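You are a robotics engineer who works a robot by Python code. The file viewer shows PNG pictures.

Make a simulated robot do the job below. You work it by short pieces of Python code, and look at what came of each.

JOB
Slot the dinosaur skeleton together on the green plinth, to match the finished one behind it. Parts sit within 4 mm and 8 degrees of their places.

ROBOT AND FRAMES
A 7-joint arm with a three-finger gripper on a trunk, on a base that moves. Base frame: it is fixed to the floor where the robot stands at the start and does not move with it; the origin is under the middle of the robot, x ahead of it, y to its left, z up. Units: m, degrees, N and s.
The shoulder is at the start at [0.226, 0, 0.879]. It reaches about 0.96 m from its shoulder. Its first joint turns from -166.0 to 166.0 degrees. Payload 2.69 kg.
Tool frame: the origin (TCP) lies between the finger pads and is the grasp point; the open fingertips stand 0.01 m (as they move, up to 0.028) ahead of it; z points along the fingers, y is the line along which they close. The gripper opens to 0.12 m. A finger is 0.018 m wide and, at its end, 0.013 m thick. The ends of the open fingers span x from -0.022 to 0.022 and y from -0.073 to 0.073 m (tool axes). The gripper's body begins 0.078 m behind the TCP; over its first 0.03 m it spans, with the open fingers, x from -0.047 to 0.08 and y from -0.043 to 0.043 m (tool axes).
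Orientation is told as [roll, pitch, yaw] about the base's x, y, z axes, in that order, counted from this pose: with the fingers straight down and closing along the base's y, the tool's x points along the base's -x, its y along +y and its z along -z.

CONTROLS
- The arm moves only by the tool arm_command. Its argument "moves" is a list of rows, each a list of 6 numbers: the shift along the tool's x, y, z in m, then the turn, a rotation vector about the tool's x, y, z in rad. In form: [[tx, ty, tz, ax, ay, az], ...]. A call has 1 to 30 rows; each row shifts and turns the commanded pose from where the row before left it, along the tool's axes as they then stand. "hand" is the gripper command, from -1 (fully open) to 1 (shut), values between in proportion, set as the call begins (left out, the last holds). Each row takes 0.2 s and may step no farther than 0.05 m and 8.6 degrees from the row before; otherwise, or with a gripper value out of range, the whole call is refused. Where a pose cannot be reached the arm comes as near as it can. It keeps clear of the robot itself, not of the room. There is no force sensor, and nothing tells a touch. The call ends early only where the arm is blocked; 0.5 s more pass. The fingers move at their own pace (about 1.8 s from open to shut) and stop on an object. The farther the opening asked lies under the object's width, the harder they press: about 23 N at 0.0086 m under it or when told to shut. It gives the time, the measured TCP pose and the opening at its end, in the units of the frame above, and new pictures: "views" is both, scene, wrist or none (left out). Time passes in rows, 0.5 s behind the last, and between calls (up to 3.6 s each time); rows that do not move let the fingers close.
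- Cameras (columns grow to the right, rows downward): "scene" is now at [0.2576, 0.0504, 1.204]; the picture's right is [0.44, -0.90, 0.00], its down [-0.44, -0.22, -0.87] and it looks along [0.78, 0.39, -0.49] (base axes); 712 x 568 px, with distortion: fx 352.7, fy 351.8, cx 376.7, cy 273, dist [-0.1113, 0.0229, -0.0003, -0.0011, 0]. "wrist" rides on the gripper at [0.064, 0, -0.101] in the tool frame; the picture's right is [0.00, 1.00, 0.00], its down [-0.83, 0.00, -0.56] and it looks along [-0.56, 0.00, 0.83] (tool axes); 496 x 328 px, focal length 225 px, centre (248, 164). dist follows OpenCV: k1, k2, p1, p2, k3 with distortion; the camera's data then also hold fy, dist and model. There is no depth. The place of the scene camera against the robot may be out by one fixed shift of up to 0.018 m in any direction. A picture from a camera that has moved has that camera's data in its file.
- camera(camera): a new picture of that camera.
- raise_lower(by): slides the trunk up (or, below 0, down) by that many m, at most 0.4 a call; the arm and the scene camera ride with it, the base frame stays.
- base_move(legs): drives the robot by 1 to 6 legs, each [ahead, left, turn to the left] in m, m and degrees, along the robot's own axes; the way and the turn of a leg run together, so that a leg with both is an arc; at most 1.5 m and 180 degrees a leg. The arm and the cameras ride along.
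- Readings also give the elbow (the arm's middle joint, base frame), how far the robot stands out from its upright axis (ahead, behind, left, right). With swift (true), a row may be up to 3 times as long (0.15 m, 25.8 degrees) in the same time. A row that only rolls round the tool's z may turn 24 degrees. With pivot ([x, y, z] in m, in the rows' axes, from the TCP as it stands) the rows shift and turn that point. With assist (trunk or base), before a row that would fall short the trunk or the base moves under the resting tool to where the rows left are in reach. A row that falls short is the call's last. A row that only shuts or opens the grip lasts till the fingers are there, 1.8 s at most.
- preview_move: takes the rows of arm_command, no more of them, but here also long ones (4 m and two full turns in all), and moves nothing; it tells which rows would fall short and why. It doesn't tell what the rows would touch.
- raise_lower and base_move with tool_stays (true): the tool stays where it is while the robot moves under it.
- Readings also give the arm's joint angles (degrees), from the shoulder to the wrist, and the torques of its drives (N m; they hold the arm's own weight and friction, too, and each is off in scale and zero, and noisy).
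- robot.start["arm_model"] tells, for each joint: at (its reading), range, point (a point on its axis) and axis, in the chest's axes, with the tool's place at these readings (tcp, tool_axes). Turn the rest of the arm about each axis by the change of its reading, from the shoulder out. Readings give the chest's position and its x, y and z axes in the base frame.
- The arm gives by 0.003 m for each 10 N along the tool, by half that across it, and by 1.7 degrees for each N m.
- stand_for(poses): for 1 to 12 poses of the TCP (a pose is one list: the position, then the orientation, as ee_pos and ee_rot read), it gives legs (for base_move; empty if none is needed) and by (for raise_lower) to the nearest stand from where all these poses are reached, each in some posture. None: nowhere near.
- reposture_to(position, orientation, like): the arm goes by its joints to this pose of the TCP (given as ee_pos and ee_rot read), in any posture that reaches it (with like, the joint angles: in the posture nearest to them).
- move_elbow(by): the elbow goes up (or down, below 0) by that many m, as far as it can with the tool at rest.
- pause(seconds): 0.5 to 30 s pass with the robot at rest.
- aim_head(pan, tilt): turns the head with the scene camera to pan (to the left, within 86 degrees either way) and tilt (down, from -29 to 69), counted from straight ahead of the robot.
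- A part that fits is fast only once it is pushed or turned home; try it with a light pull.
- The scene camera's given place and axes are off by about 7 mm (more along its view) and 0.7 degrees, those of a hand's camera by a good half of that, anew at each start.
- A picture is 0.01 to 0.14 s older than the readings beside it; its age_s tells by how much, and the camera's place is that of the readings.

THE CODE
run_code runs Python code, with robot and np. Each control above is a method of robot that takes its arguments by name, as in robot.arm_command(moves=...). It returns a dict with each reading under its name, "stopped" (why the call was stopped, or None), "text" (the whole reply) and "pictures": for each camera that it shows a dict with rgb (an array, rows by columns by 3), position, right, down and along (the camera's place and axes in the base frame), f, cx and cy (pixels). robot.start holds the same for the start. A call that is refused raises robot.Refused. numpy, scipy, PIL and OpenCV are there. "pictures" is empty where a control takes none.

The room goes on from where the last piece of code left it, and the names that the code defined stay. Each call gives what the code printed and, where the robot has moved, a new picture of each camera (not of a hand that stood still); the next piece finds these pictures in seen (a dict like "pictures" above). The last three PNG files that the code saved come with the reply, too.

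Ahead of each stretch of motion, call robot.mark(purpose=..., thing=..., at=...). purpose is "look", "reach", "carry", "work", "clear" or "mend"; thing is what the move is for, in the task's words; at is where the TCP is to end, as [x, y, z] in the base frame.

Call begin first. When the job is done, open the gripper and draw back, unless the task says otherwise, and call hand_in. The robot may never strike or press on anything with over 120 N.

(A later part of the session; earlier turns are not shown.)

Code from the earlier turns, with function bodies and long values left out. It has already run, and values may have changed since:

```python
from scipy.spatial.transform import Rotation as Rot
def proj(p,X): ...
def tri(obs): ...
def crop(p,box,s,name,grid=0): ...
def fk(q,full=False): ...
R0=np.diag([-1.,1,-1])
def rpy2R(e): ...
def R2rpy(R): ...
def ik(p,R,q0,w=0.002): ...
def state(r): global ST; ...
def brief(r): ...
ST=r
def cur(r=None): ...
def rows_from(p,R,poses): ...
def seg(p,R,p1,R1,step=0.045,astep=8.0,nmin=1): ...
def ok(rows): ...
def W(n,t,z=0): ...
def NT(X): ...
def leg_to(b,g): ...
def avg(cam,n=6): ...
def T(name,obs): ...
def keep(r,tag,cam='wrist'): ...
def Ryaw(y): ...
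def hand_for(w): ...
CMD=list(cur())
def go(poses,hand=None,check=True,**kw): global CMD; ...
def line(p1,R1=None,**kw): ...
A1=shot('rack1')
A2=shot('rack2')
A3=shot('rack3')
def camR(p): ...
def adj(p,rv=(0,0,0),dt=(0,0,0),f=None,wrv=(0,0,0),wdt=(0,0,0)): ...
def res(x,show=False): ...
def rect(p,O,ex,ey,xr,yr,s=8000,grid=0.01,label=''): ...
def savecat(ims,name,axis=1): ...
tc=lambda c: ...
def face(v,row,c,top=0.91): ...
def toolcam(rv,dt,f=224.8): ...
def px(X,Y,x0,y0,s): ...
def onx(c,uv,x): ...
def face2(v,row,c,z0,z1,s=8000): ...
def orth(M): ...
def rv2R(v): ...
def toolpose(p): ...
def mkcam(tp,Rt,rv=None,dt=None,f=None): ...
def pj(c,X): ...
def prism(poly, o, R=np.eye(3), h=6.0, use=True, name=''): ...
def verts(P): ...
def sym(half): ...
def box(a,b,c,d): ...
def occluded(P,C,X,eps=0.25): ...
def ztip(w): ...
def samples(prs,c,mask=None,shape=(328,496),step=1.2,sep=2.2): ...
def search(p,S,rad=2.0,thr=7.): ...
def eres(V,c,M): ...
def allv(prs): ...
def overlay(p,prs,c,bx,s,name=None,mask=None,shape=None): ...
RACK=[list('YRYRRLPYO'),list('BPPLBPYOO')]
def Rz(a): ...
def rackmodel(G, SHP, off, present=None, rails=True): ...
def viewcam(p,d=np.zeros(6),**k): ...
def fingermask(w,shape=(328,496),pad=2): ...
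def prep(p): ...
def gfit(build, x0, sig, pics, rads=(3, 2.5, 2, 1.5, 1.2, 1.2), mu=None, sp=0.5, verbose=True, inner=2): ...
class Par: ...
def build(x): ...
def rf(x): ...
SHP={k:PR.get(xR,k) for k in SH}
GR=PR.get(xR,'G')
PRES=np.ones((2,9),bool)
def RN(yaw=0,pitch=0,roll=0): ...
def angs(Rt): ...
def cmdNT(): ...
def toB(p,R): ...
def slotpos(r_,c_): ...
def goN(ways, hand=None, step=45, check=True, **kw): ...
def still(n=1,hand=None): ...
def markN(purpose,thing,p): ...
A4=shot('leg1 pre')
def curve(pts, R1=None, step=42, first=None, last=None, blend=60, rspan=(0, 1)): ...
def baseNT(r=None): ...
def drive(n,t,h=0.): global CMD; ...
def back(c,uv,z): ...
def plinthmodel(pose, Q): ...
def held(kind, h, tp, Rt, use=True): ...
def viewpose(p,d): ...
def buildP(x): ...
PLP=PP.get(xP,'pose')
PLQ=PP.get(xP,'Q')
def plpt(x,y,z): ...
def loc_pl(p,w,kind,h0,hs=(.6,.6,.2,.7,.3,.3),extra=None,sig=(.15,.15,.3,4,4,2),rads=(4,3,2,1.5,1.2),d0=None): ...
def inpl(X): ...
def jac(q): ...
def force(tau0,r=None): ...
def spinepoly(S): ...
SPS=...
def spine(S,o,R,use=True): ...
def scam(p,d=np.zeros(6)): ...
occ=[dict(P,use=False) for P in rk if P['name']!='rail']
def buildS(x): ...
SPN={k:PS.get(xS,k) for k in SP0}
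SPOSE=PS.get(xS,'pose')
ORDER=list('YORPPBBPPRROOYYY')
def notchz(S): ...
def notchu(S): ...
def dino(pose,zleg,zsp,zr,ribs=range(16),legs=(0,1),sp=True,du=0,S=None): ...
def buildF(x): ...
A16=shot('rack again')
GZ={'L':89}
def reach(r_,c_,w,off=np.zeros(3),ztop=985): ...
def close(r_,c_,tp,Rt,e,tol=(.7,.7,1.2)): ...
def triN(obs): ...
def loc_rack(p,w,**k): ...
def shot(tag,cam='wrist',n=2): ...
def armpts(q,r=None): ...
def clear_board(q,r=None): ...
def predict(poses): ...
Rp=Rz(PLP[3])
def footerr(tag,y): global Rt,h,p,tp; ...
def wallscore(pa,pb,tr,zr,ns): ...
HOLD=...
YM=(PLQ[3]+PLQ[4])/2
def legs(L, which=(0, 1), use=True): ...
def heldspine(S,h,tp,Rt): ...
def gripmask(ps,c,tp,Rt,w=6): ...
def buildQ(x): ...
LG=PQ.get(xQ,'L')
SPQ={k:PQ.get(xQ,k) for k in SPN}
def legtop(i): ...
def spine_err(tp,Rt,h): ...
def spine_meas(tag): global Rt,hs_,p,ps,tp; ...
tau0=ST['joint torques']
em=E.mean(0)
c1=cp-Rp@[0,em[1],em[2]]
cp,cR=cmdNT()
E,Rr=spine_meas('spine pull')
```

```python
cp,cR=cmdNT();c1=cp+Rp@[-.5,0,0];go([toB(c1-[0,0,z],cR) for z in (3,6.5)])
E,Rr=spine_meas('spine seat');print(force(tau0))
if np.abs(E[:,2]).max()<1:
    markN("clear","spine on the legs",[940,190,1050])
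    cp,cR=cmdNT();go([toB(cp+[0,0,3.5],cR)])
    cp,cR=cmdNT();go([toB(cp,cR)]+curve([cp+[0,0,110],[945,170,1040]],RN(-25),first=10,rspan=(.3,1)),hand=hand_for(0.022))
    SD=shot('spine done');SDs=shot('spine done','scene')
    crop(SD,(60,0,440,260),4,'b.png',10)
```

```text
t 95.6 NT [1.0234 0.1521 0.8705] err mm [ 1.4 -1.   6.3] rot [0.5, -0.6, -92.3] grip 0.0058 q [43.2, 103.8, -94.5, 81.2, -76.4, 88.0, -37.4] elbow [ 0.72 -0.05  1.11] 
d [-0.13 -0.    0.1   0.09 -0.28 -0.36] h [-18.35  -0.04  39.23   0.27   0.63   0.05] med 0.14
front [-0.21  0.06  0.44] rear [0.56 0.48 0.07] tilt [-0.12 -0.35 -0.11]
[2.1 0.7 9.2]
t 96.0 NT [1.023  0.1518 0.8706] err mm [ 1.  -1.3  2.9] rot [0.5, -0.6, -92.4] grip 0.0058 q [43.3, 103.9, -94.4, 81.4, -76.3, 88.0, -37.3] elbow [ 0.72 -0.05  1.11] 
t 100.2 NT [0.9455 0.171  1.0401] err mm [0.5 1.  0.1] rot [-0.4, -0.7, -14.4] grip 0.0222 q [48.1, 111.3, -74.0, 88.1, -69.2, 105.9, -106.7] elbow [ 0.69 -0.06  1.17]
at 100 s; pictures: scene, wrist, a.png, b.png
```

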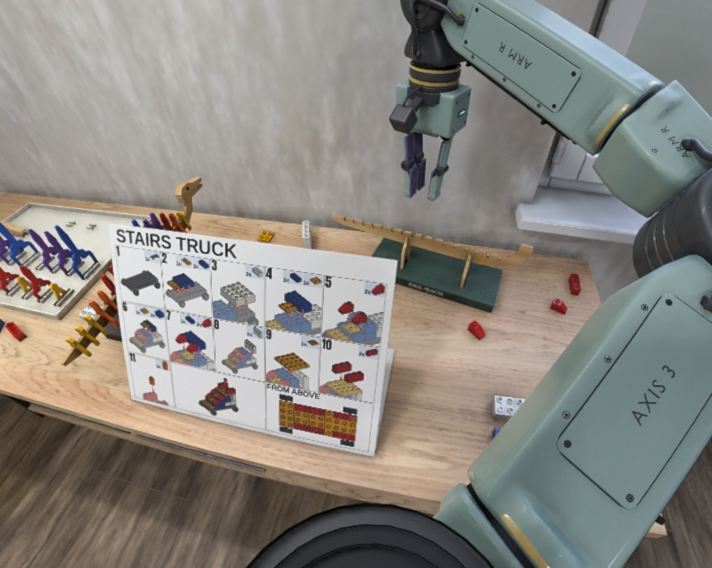

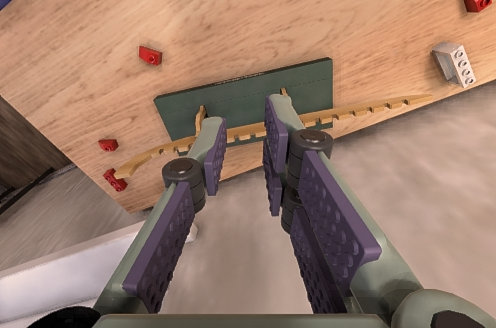

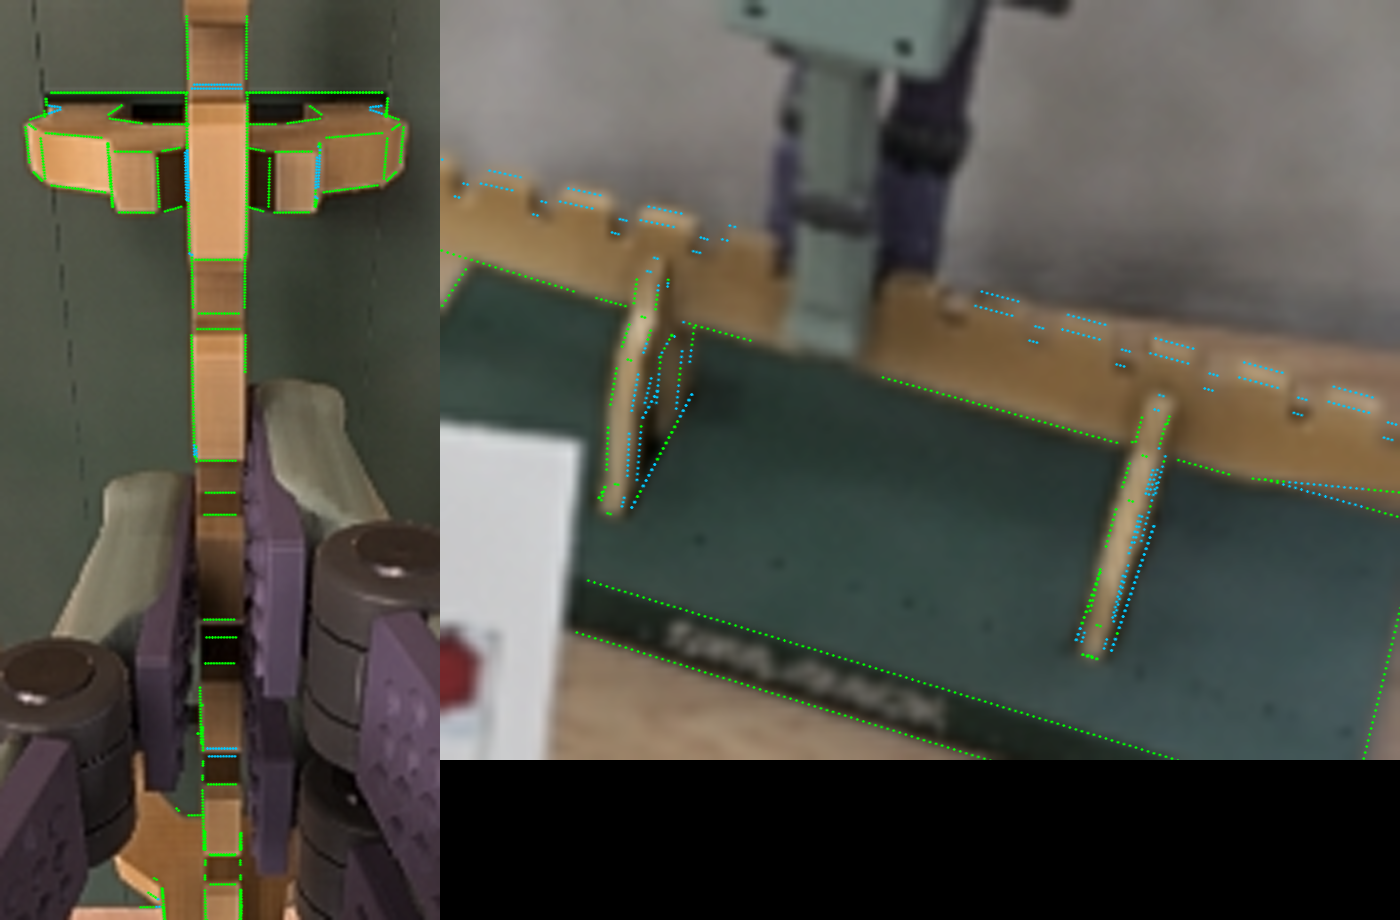

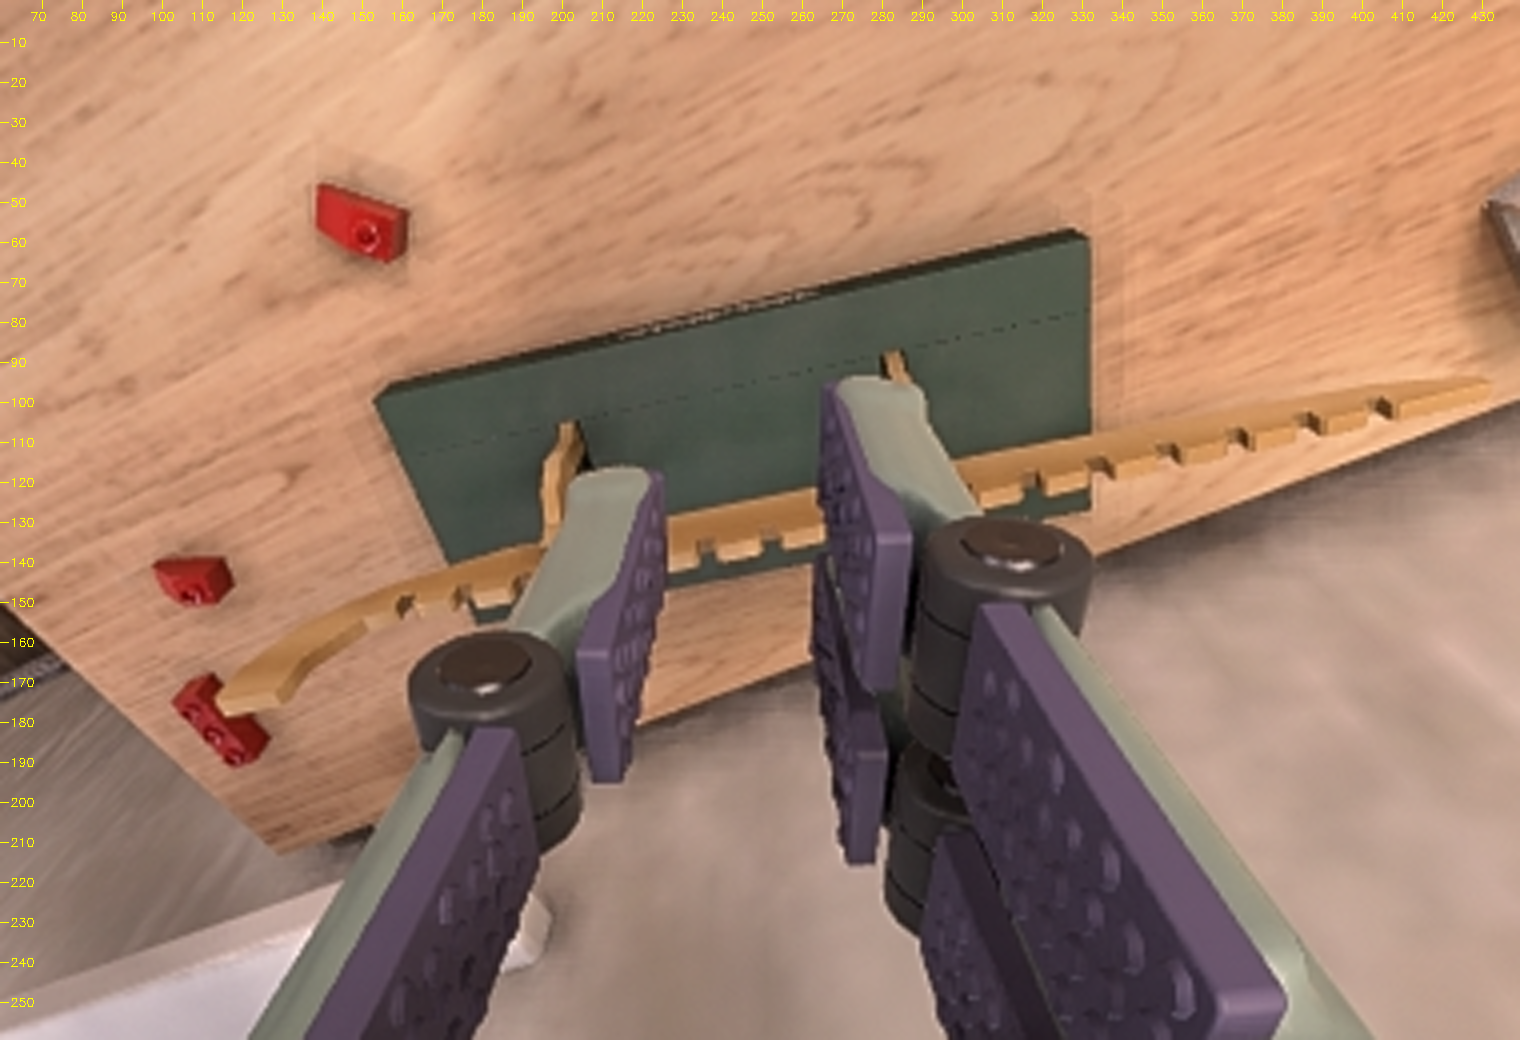

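```python
TOP={k:SHP[k][-1,1] for k in 'YORPB'};WIDE={k:SHP[k][-2,1] for k in 'YORPB'}
TIP={'Y':WIDE['Y']-5.5,'O':WIDE['O']-5,'R':WIDE['R']-4,'P':WIDE['P']-3,'B':WIDE['B']-2}
for k in TIP: GZ[k]=TIP[k]+27.4
print(GZ)
markN("reach","yellow rib in the tray",slotpos(0,0)+[0,0,GZ['Y']])
r=drive(190,900)
p,tp,Rt,e=reach(0,0,22,ztop=965)
crop(p,(170,40,330,240),5,'a.png',10);print(clear_board(ST['joint angles']))
```

```text
{'L': 89, 'Y': np.float64(64.00617841083744), 'O': np.float64(78.58467010983654), 'R': np.float64(98.01885851863102), 'P': np.float64(116.47418329190049), 'B': np.float64(132.49881572892176)}
t 106.2 base [169.2 874.7   2.6] tool [ 905.2  905.2 1039.9] vs [ 903.4  903.4 1040. ] ang [ -0.5  -0.6 -24.7] [  0.     0.   -24.58] grip 0.0222 
t 108.1 NT [0.7944 0.9175 0.823 ] err mm [ 1.9 -0.2 -2.1] rot [-0.9, -0.4, 10.2] grip 0.0222 q [59.4, 93.7, -86.8, 124.0, -85.9, 91.3, -112.2] elbow [0.62 0.6  1.05] 
rack fit d [ 0.14  0.03  0.01  0.65 -1.65 -2.17] n 2632 med 0.16
part in tool [ 1.33  2.01 59.51] ang [-0.83 -0.45  0.01]
130.16754995331414
at 108 s; pictures: scene, wrist, a.png
```

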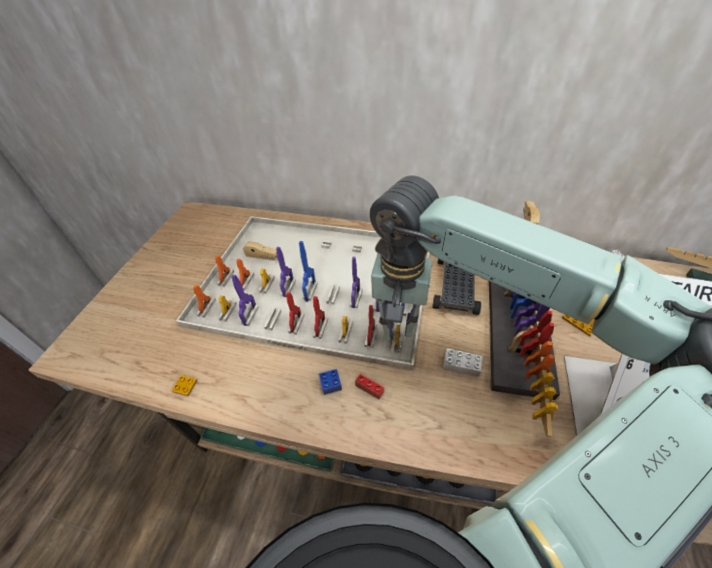

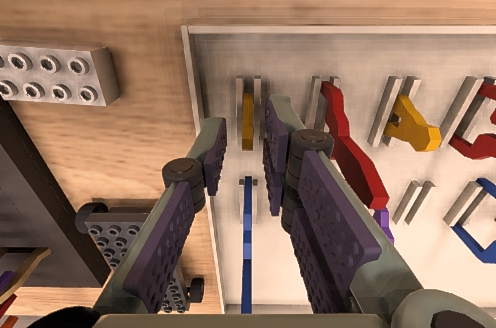

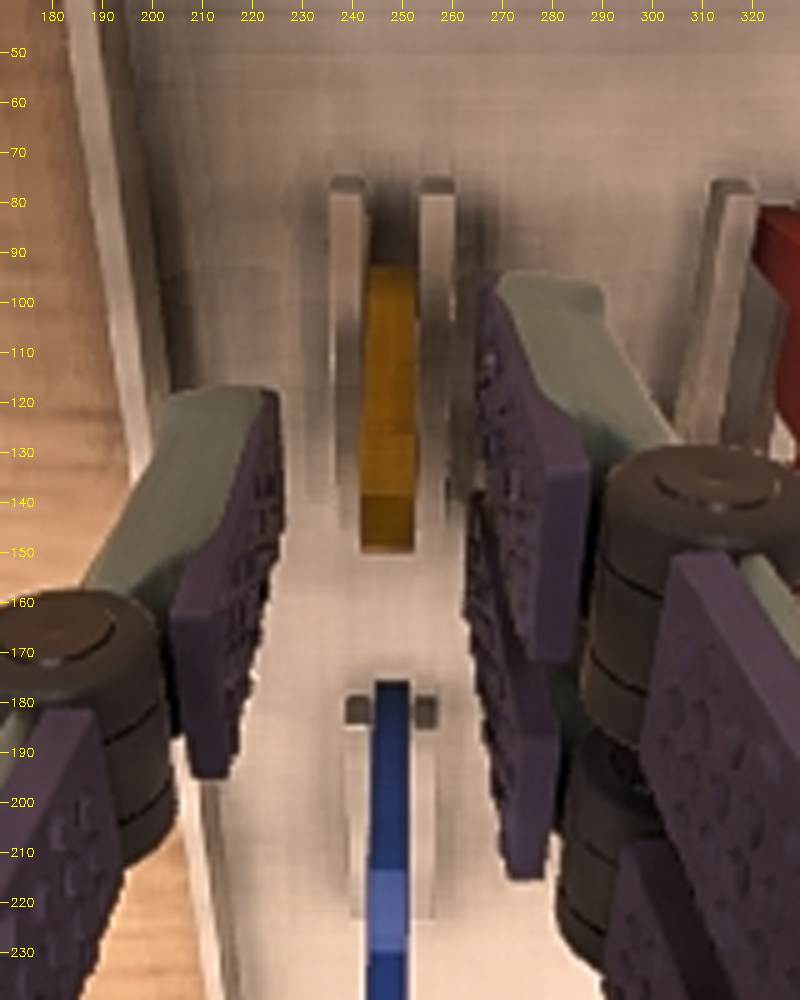

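```python
def moveto_est(tp,Rt,tp1,Rt1):
    cp,cR=cmdNT();return cp+tp1-tp,Rt1@Rt.T@cR
def grab(r_,c_):
    k=RACK[r_][c_];still(2,hand=1.0)
    p=shot('held %d%d'%(r_,c_));PRES[r_,c_]=False;p['mask']=fingermask(6.2,pad=1)
    prs=rackmodel(GR,SHP,np.zeros((2,9,3)),PRES)
    def b(x):
        tp,Rt=viewpose(p,x[:6]);P=prism(sym(SHP[k]),slotpos(r_,c_)+x[6:9],Rz(GR[3])@rv2R(x[9:]),5.9);return [(prs+[P],mkcam(tp,Rt))]
    x,sd=gfit(b,np.zeros(12),[.15,.15,.3,4,4,3,.7,.4,.3,1,.5,.5],[p],rads=(5,4,3,2.5,2,1.5,1.2,1.2),verbose=False)
    tp,Rt=viewpose(p,x[:6]);P=b(x)[0][0][-1];p['B']=b(x)[0]
    h=np.r_[Rt.T@(P['o']-tp),np.degrees(Rot.from_matrix(Rt.T@P['R']@R0.T).as_rotvec())]
    print('in hand',h.round(2),'shift in rack',x[6:].round(2),'med',np.median(np.abs(gfit.last['rr'])).round(2),'grip',ST['grip_width']);return p,h,tp,Rt
c1,R1=moveto_est(tp,Rt,slotpos(0,0)+[0,0,GZ['Y']],RN(GR[3]));go([toB(c1,R1)])
p,H,tp,Rt=grab(0,0);print(angs(Rt))
savecat([crop(p,(200,60,290,180),7,'a.png',10),overlay(p,*p['B'],(200,60,290,180),7,mask=p['mask'])],'a.png')
```

```text
t 108.6 NT [0.7925 0.9181 0.8269] err mm [ 0.8 -0.8 -2.7] rot [0.0, 0.3, 10.2] grip 0.0222 q [59.8, 93.6, -85.9, 123.7, -84.6, 91.5, -112.7] elbow [0.62 0.6  1.05] 
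t 110.0 NT [0.7926 0.9181 0.8267] err mm [ 0.9 -0.8 -2.9] rot [0.0, 0.3, 10.2] grip 0.0061 q [59.8, 93.6, -85.9, 123.7, -84.6, 91.5, -112.7] elbow [0.62 0.6  1.05] 
in hand [-0.39  0.3  64.74 -0.19 -0.12 -0.17] shift in rack [-0.02 -0.29  0.01  0.29  0.02  0.11] med 0.15 grip 0.0061
[ 0.0915  0.1405 -0.0327]
at 110 s; pictures: scene, wrist, a.png
```

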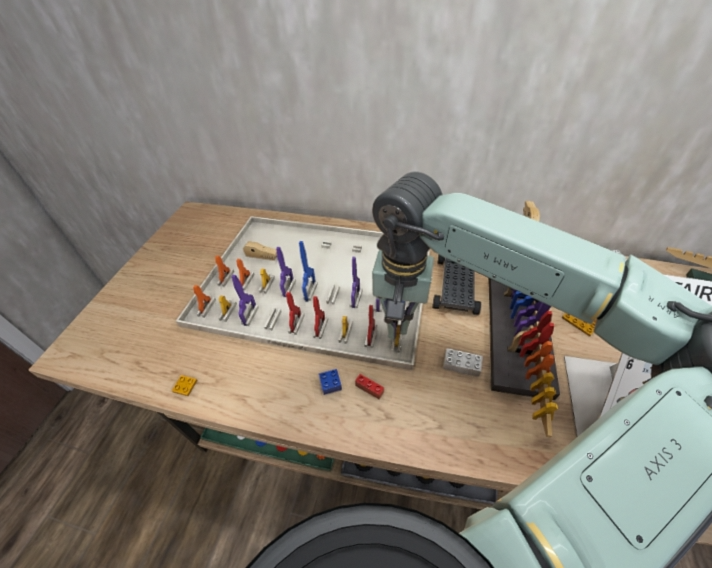

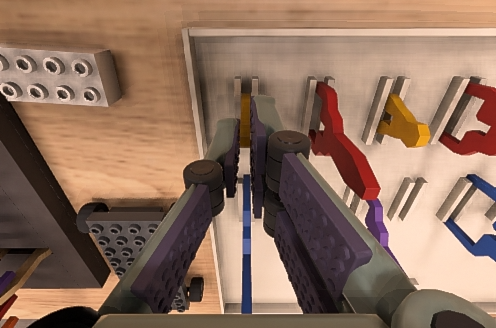

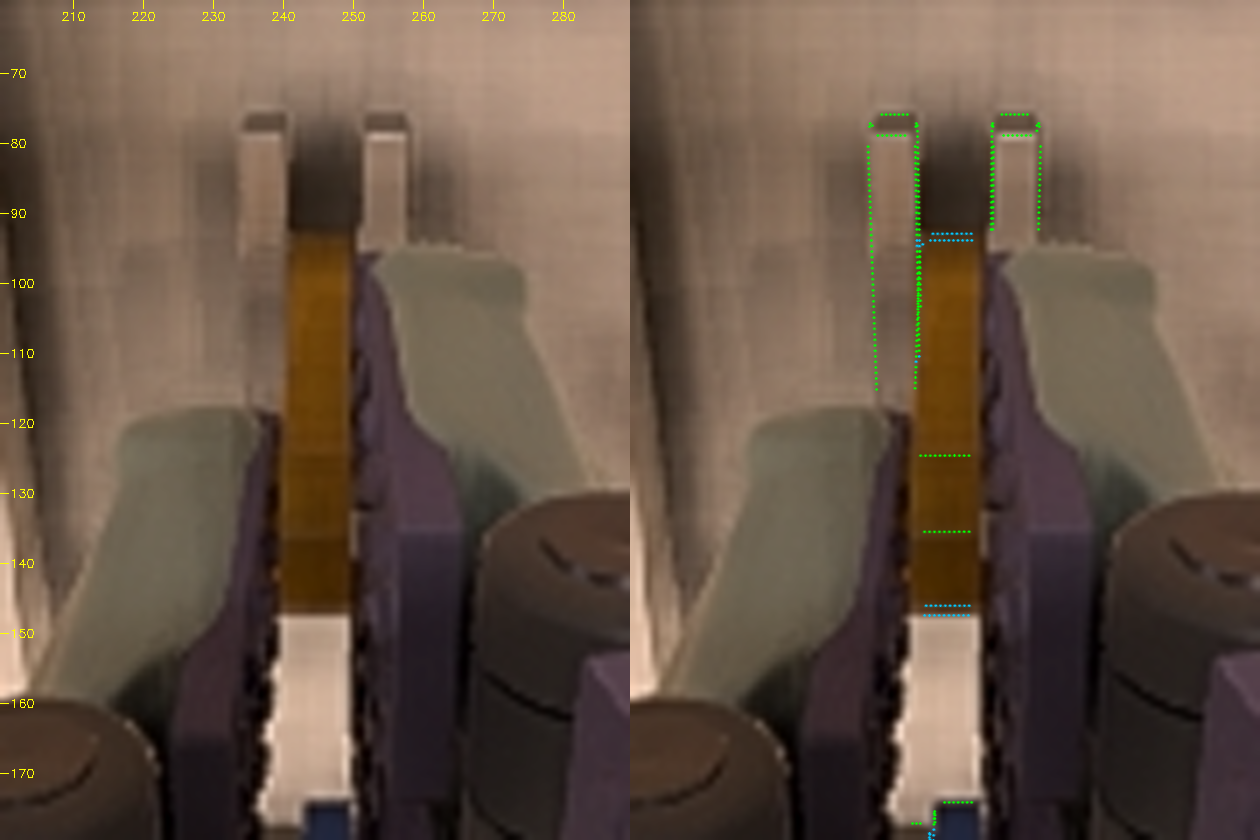

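```python
def rebase(p):
    global CMD
    tp,Rt=toolpose(p);pm,Rm=cur();pb,Rb=toB(tp,Rt)
    CMD=[(pb+pm)/2,Rb]
def lift_and_drive(kind,t_base,n_base=190):
    cp,cR=cmdNT();b=baseNT();zc=GZ[kind]+978
    go(curve([[cp[0],cp[1],zc-35],[b[0]+740,b[1]+45,zc]],first=8,blend=85))
    drive(n_base,t_base);p=shot('at plinth');rebase(p);return p
SPOS=np.array([0.2,YM+0.2,49.7,0,0,0.])  # spine in the plinth frame: shift, turn (deg)
def spine_at(S,q): return spine(S,plpt(*q[:3]),Rz(PLP[3])@rv2R(q[3:])@Rz(-90))
def seat(k,S=None,q=None):
    S=S or SPN;P=spine_at(S,SPOS if q is None else q);return P['o']+P['R']@[notchu(S)[k],0,notchz(S)[k]]
def root_in_hand(kind,h): return h[:3]+rv2R(h[3:])@[0,0,-SHP[kind][0,1]]
markN("carry","yellow rib to the first notch behind the neck",seat(0)+[0,0,45])
P0=lift_and_drive('Y',150)
Rw=RN(PLP[3]);tgt=seat(0)+[0,0,38]-Rw@root_in_hand('Y',H)
poses=curve([tgt+[0,0,70],tgt],Rw,last=7,blend=55,rspan=(0,.75))
if predict(poses)>110:
    go(poses);P1=shot('rib0 over');P1s=shot('rib0 over','scene')
    crop(P1,(150,30,496,200),4.5,'a.png',10)
```

```text
t 112.1 NT [0.907  0.9199 1.0425] err mm [-2.2  0.2  0.5] rot [0.1, 0.3, 10.3] grip 0.0061 q [45.0, 109.0, -71.7, 86.2, -71.0, 108.6, -129.5] elbow [0.67 0.68 1.15] 
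t 118.2 base [195.9 130.9   0.9] tool [ 936.4  147.5 1041.6] vs [ 937.8  149.  1042. ] ang [ 0.2  0.1 -2.5] [ 0.83  0.45 -2.21] grip 0.0061 
predicted q [  53.  100.  -80.   79.  -82.  102. -139.] elbow [ 668. -126. 1094.] least distance of arm axis to board 256
t 120.1 NT [0.9941 0.0117 0.9368] err mm [ 1.4 -2.6  0.9] rot [0.0, 0.3, -2.1] grip 0.0061 q [52.4, 102.8, -83.0, 78.1, -78.6, 99.5, -139.3] elbow [ 0.67 -0.12  1.11]
at 120 s; pictures: scene, wrist, a.png
```

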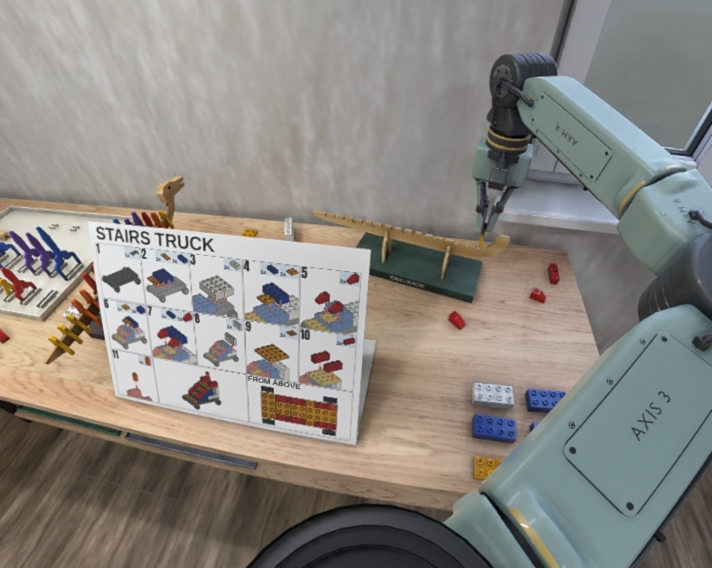

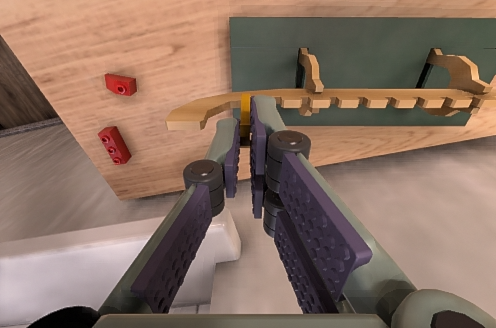

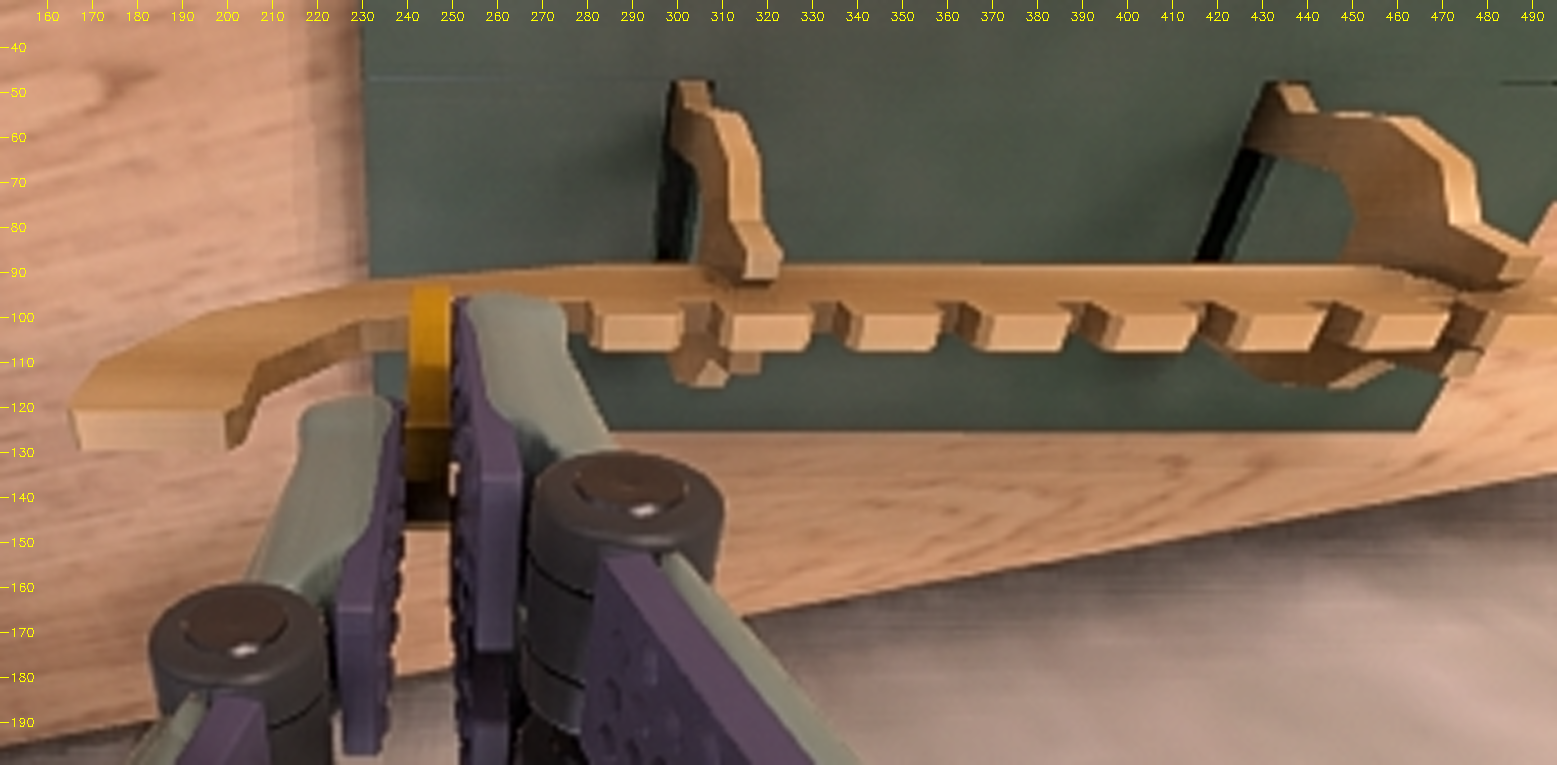

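```python
P0['mask']=P1['mask']=fingermask(6.2,pad=1);SD['mask']=fingermask(22)
S1_=dict(SPQ);S1_['notch']=np.array([8.8,3.3,4.8,3]);S1_['u0']=np.array([121.2,22.05]);S1_['top']=SPN['top']
SPS2=dict(SPS);SPS2['notch']=[.7,.15,.5,.7];SPS2['u0']=[.4,.05]
PZ=Par()
for k in SPN: PZ.add(k,S1_[k],np.array(SPS2[k])*.7)
PZ.add('h',H,[.3,.5,.3,.7,.3,.3]);PZ.add('L',LG,[.3,.2,.3,1,.3]);PZ.add('q',SPOS,[.5,.7,.4,.2,1,.3]);PZ.add('v',np.zeros((3,6)),[.15,.15,.15,1.5,1.5,1.2]);PZ.add('rp',SPOSE,[1,1,.3,.2])
ZV=[P1,P0,SD,A1,A2,A3,A4,A16]
def buildZ(x):
    g=lambda n:PZ.get(x,n);S={k:g(k) for k in SPN};base=plinthmodel(PLP,PLQ)+legs(g('L'))+[spine_at(S,g('q'))];o=[]
    for i,q in enumerate(ZV[:3]):
        tp,Rt=viewpose(q,g('v')[i]);o.append((base+([held('Y',g('h'),tp,Rt)] if i<2 else []),mkcam(tp,Rt)))
    rp=g('rp');prs=occ+[spine(S,rp[:3],Rz(rp[3]))]+HOLD
    return o+[(prs,viewcam(q,q['d'])) for q in ZV[3:]]
xZ,sdZ=gfit(buildZ,PZ.x,PZ.sig,ZV,rads=(4,3,2.5,2,1.5,1.2,1.2,1.0))
for n in PZ.ix: print(n,PZ.get(xZ,n).round(2).tolist(),PZ.get(sdZ,n).round(1).tolist())
B=buildZ(xZ);overlay(P1,*B[0],(150,30,496,160),4.5,'a.png',P1['mask']);overlay(P1,*B[0],(270,80,400,125),11,'b.png',P1['mask']);
```

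```text
4 5996 med 0.233 | 3 5985 med 0.188 | 2.5 5955 med 0.169 | 2 5913 med 0.161 | 1.5 5921 med 0.156 | 1.2 5893 med 0.153 | 1.2 5863 med 0.153 | 1.0 5872 med 0.153 | 
u0 [121.34, 22.05] [0.2, 0.0]
notch [8.9, 3.24, 4.78, 1.71] [0.1, 0.1, 0.1, 0.2]
top [31.33, 31.92, 30.38, 27.09, 23.98] [0.3, 0.2, 0.2, 0.3, 0.4]
tail [[-251.95, 20.83], [-245.38, 14.74], [-211.63, 4.84], [-85.25, 0.0]] [[1.6, 0.9], [4.9, 1.7], [3.6, 0.6], [6.3, 0.0]]
leg [66.18, 7.91, 3.3, 4.96, 3.24] [0.3, 0.5, 0.2, 0.5, 0.7]
neck [[90.72, 0.0], [134.63, 11.47], [161.51, 29.68], [173.44, 54.18], [173.59, 69.86], [171.97, 72.44], [151.63, 72.41], [149.67, 70.03], [149.76, 53.81], [135.59, 33.64]] [[1.9, 0.0], [1.0, 0.6], [0.6, 0.7], [0.5, 1.0], [0.5, 1.0], [0.6, 0.4], [0.3, 0.4], [0.4, 1.0], [0.4, 0.7], [0.3, 0.4]]
h [-0.37, 0.19, 64.74, -0.06, -0.12, -0.18] [0.2, 0.2, 0.3, 0.6, 0.2, 0.3]
L [[0.06, 0.06, -14.31, -0.23, -0.03], [0.2, 0.06, -14.1, -0.19, -0.06]] [[0.1, 0.2, 0.3, 0.2, 0.2], [0.1, 0.2, 0.2, 0.2, 0.3]]
q [0.05, -0.69, 49.88, -0.15, -0.11, -0.08] [0.1, 0.2, 0.2, 0.1, 0.1, 0.0]
v [[0.06, -0.06, 0.02, 0.32, -0.18, -0.04], [-0.05, -0.01, -0.03, 0.92, 0.09, -0.3], [0.03, -0.02, 0.03, -0.39, 0.81, 0.05]] [[0.1, 0.1, 0.0, 0.2, 0.2, 0.3], [0.1, 0.1, 0.0, 0.4, 0.5, 0.3], [0.1, 0.1, 0.1, 0.4, 0.6, 0.3]]
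rp [1025.13, 1083.36, 761.1, -89.88] [0.1, 0.2, 0.2, 0.0]
at 120 s; pictures: a.png, b.png
```

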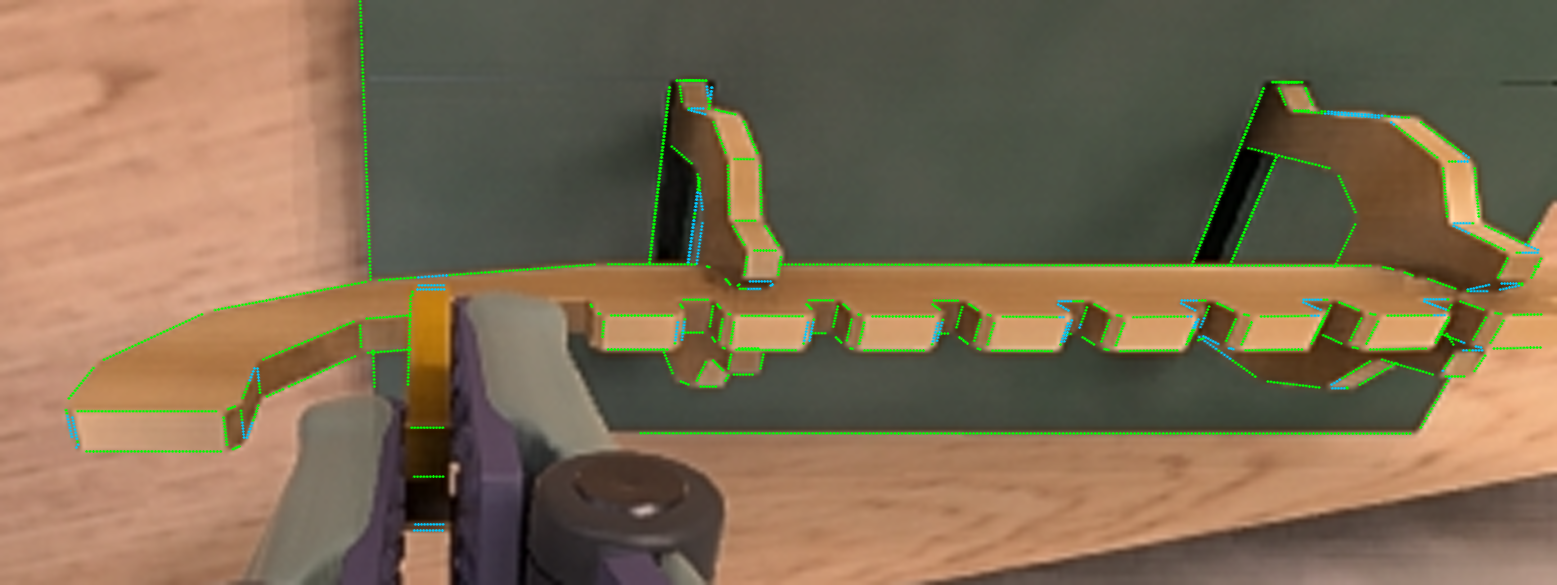

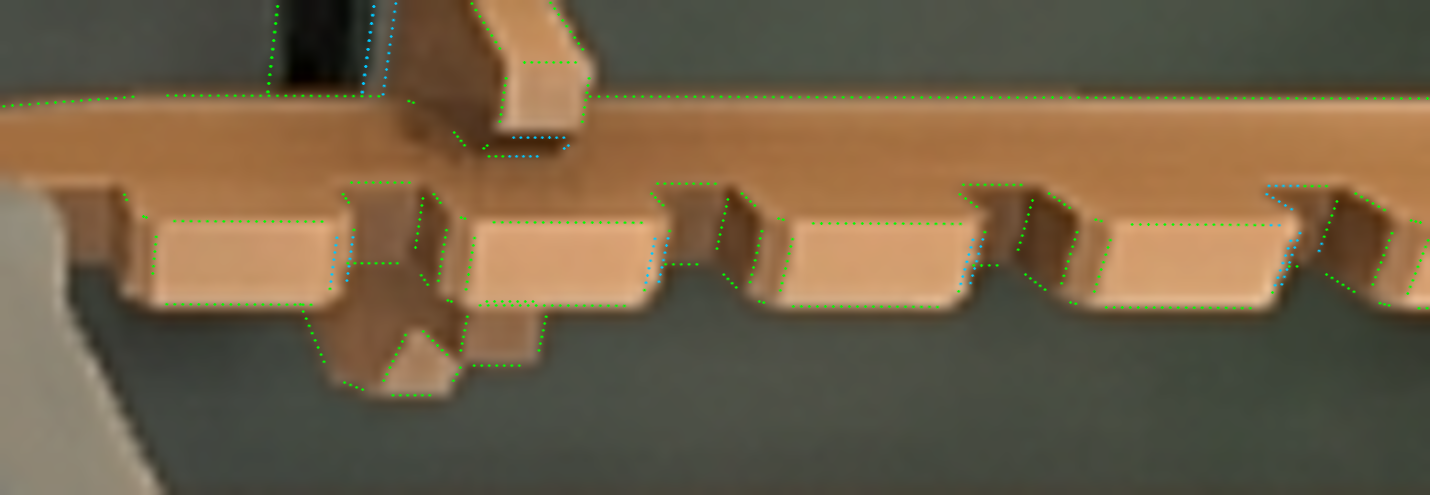

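```python
SPN={k:PZ.get(xZ,k) for k in SPN};LG=PZ.get(xZ,'L');SPOS=PZ.get(xZ,'q');H=PZ.get(xZ,'h')
RIB={}
def placed(k,a,q):
    P=spine_at(SPN,q);o=P['o']+P['R']@[notchu(SPN)[k],0,notchz(SPN)[k]];R=P['R']@Rz(90)@rv2R([a[0],a[1],0])
    return prism(sym(SHP[ORDER[k]]),o+[0,0,a[2]]-R@[0,0,SHP[ORDER[k]][0,1]],R,5.9,name=k)
EXTRA=lambda q:[]
def meas(tag,k=None,w=6.2,hs=(.3,.4,.25,.7,.3,.3),p=None,show=True,d0=None,upd=True):
    global tp,Rt,H,SPOS,LP
    p=p or shot(tag);p['mask']=fingermask(w,pad=1);ks=sorted(RIB);base=plinthmodel(PLP,PLQ);kind=ORDER[k] if k is not None else None
    def b(x):
        tp,Rt=viewpose(p,x[:6]);q=x[6:12];L=LG.copy();L[:,3]=x[18:20]
        prs=base+legs(L)+[spine_at(SPN,q)]+[placed(j,x[20+3*i:23+3*i],q) for i,j in enumerate(ks)]+EXTRA(q)
        return [(prs+([held(kind,x[12:18],tp,Rt)] if kind else []),mkcam(tp,Rt))]
    x0=np.r_[np.zeros(6) if d0 is None else d0,SPOS,H,LG[:,3],np.ravel([RIB[j] for j in ks])];mu=x0.copy();mu[:6]=0
    for i,j in enumerate(ks): mu[20+3*i:23+3*i]*=.5
    sig=np.r_[.15,.15,.2,2,2,1.5,.4,.6,.4,.25,.7,.25,hs if kind else np.zeros(6),.7,.7,np.tile([1.5,1.,.8],len(ks))]
    x,sd=gfit(b,x0,sig,[p],rads=(4,3,2.5,2,1.5,1.2,1.2,1.0),mu=mu,verbose=False)
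    tp,Rt=viewpose(p,x[:6]);q=x[6:12];p['B']=b(x)[0];p['x']=x;LP=p;med=np.median(np.abs(gfit.last['rr']))
    if upd:
        SPOS=q.copy();LG[:,3]=x[18:20]
        for i,j in enumerate(ks): RIB[j]=x[20+3*i:23+3*i].copy()
    print(' ',tag,'d',x[:6].round(1),'spine',q.round(2),'med',med.round(2),'n',len(gfit.last['rr']))
    near=[j for j in ks if k is None or abs(j-k)<=2]
    if near: print('   ribs lean,side,dz:',{j:x[20+3*ks.index(j):23+3*ks.index(j)].round(1).tolist() for j in near})
    if kind:
        h=x[12:18];e=Rp.T@(tp+Rt@root_in_hand(kind,h)-seat(k,q=q));Rr=Rot.from_matrix((spine_at(SPN,q)['R']@Rz(90)).T@Rt@rv2R(h[3:])@R0).as_euler('xyz',degrees=True)
        if upd: H=h.copy()
        print('   root-seat',e.round(2),'lean',Rr.round(2),'hand',h.round(2));meas.med=med;return e,Rr
def show(name='a.png',bx=(150,20,350,220),s=4):
    savecat([crop(LP,bx,s,name,10),overlay(LP,*LP['B'],bx,s,mask=LP['mask'])],name)
def descend(e,Rr,d,kind,steps=None,gain=1.,turn=True):
    # bring the notch root to d over the seat, centring (and squaring) first
    cp,cR=cmdNT();dR=np.eye(3)
    if turn:
        a=np.array(Rr)*(np.abs(Rr)>.35);dR=Rp@rv2R(-a)@Rp.T
    r=Rt@root_in_hand(kind,H);c1=cp-Rp@[e[0]*gain,e[1]*gain,e[2]-d]+(r-dR@r);D=e[2]-d
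    n=steps or max(1,int(np.ceil(abs(D)/5)));fr=1-(1-np.arange(1,n+1)/n)**1.25
    if n>1: fr[0]*=.6
    return go([toB(c1+[0,0,D*(1-f)],dR@cR) for f in fr],check=False)
e,Rr=meas('rib0 over',0,p=P1)
descend(e,Rr,25,'Y');e,Rr=meas('rib0 d25',0);show()
```

```text
rib0 over d [-0.  -0.1  0.   0.3  0.1  0.3] spine [ 0.07 -0.51 49.97 -0.14 -0.14 -0.07] med 0.16 n 2070
   root-seat [ 1.45 -2.2  38.6 ] lean [0.21 0.21 0.35] hand [-0.37  0.21 64.74 -0.04 -0.12 -0.18]
t 121.0 NT [0.9928 0.0159 0.9227] err mm [ 1.  -0.8  0.4] rot [0.1, 0.3, -2.1] grip 0.0061 q [52.8, 101.7, -83.7, 79.7, -79.2, 98.3, -138.4] elbow [ 0.66 -0.13  1.1 ] 
  rib0 d25 d [ 0.1  0.   0.1  0.7 -0.5 -0.3] spine [ 0.05 -0.55 49.68 -0.15  0.03 -0.05] med 0.14 n 1642
   root-seat [-0.87  0.31 23.35] lean [0.25 0.25 0.33] hand [-0.37  0.14 64.74  0.05 -0.12 -0.2 ]
at 121 s; pictures: scene, wrist, a.png
```

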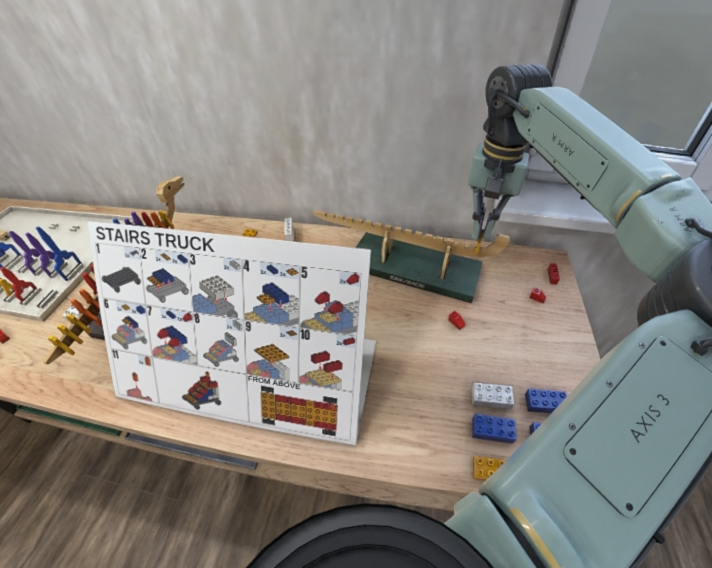

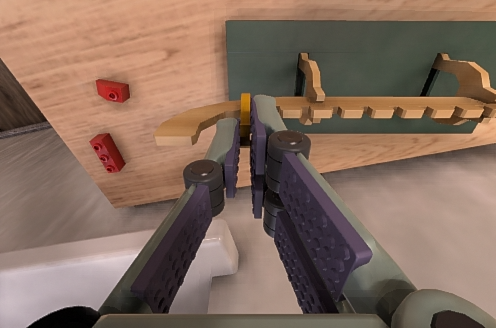

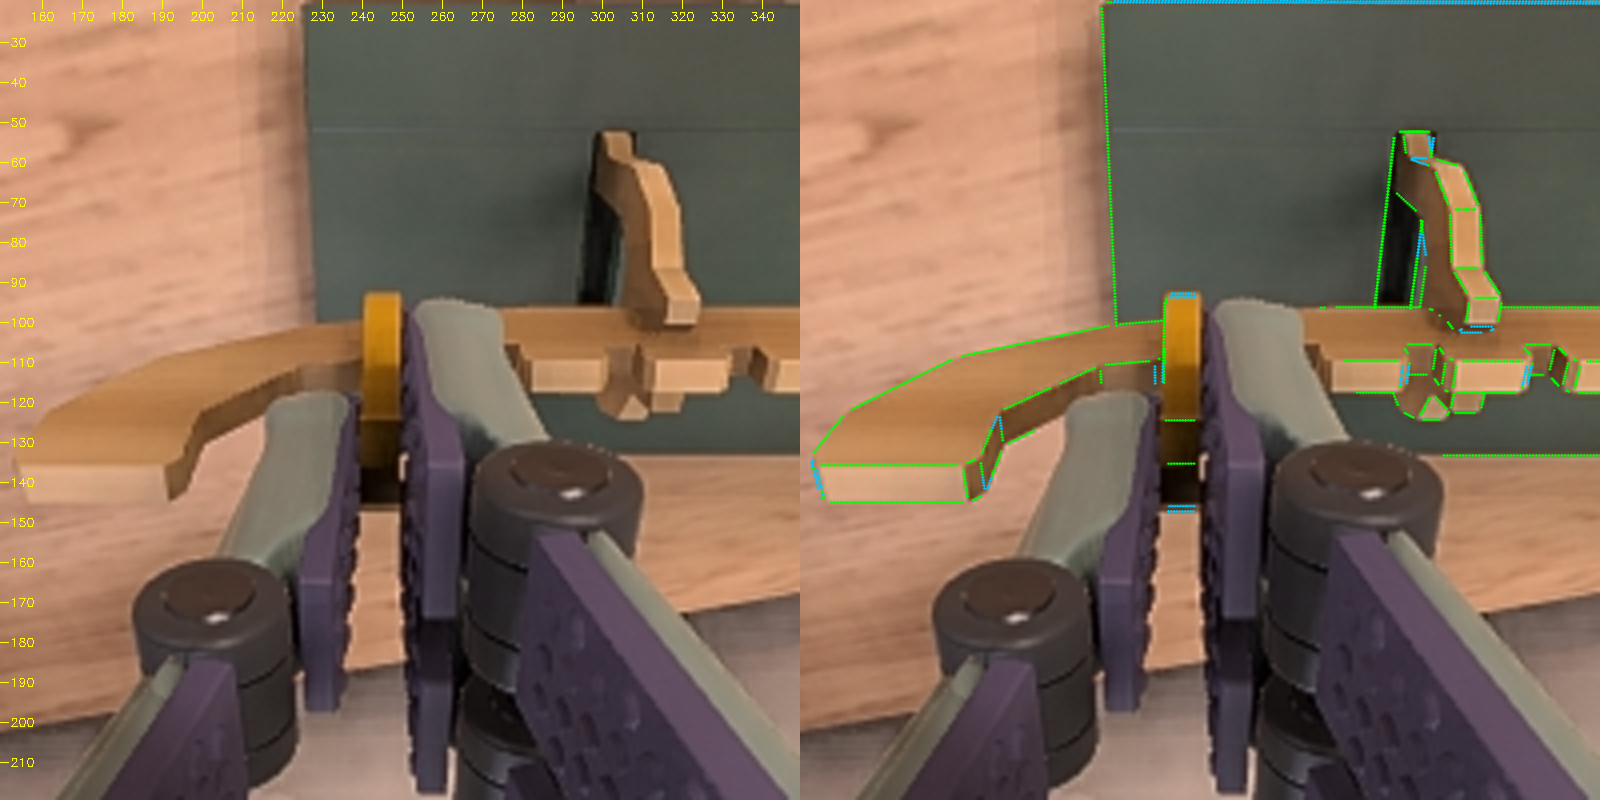

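```python
markN("work","yellow rib into the first notch",seat(0)+[0,0,47])
descend(e,Rr,13,'Y',gain=.8);e,Rr=meas('rib0 d13',0);tau0=ST['joint torques']
if np.abs(e[:2]).max()<.9:
    descend(e,Rr,2,'Y',gain=.8,turn=False,steps=3);e,Rr=meas('rib0 d2',0);print(force(tau0))
show()
```

```text
t 121.9 NT [0.9922 0.0152 0.9117] err mm [-0.2 -1.2 -0.3] rot [0.1, 0.3, -2.1] grip 0.0061 q [52.8, 101.0, -84.3, 80.1, -79.8, 97.5, -138.3] elbow [ 0.67 -0.13  1.1 ] 
  rib0 d13 d [ 0.1  0.1  0.1  0.3  0.5 -0.2] spine [ 0.16 -0.49 49.67 -0.    0.12 -0.01] med 0.15 n 2079
   root-seat [-0.02  0.33 13.7 ] lean [0.13 0.11 0.4 ] hand [-0.36  0.09 64.73  0.1  -0.11 -0.21]
t 123.0 NT [0.9913 0.0144 0.9006] err mm [-1.1 -1.7  0.3] rot [0.1, 0.3, -2.1] grip 0.0061 q [53.2, 100.0, -85.0, 81.0, -80.6, 96.6, -138.1] elbow [ 0.66 -0.13  1.09] 
  rib0 d2 d [ 0.1 -0.1 -0.1 -0.2 -0.1  0.8] spine [ 0.09 -0.81 49.85  0.1   0.05 -0.12] med 0.15 n 1610
   root-seat [-0.37 -0.28  1.51] lean [-0.14 -0.    0.34] hand [-0.36  0.06 64.73  0.12 -0.11 -0.21]
[-1.1 -0.6 -0.5]
at 123 s; pictures: scene, wrist, a.png
```

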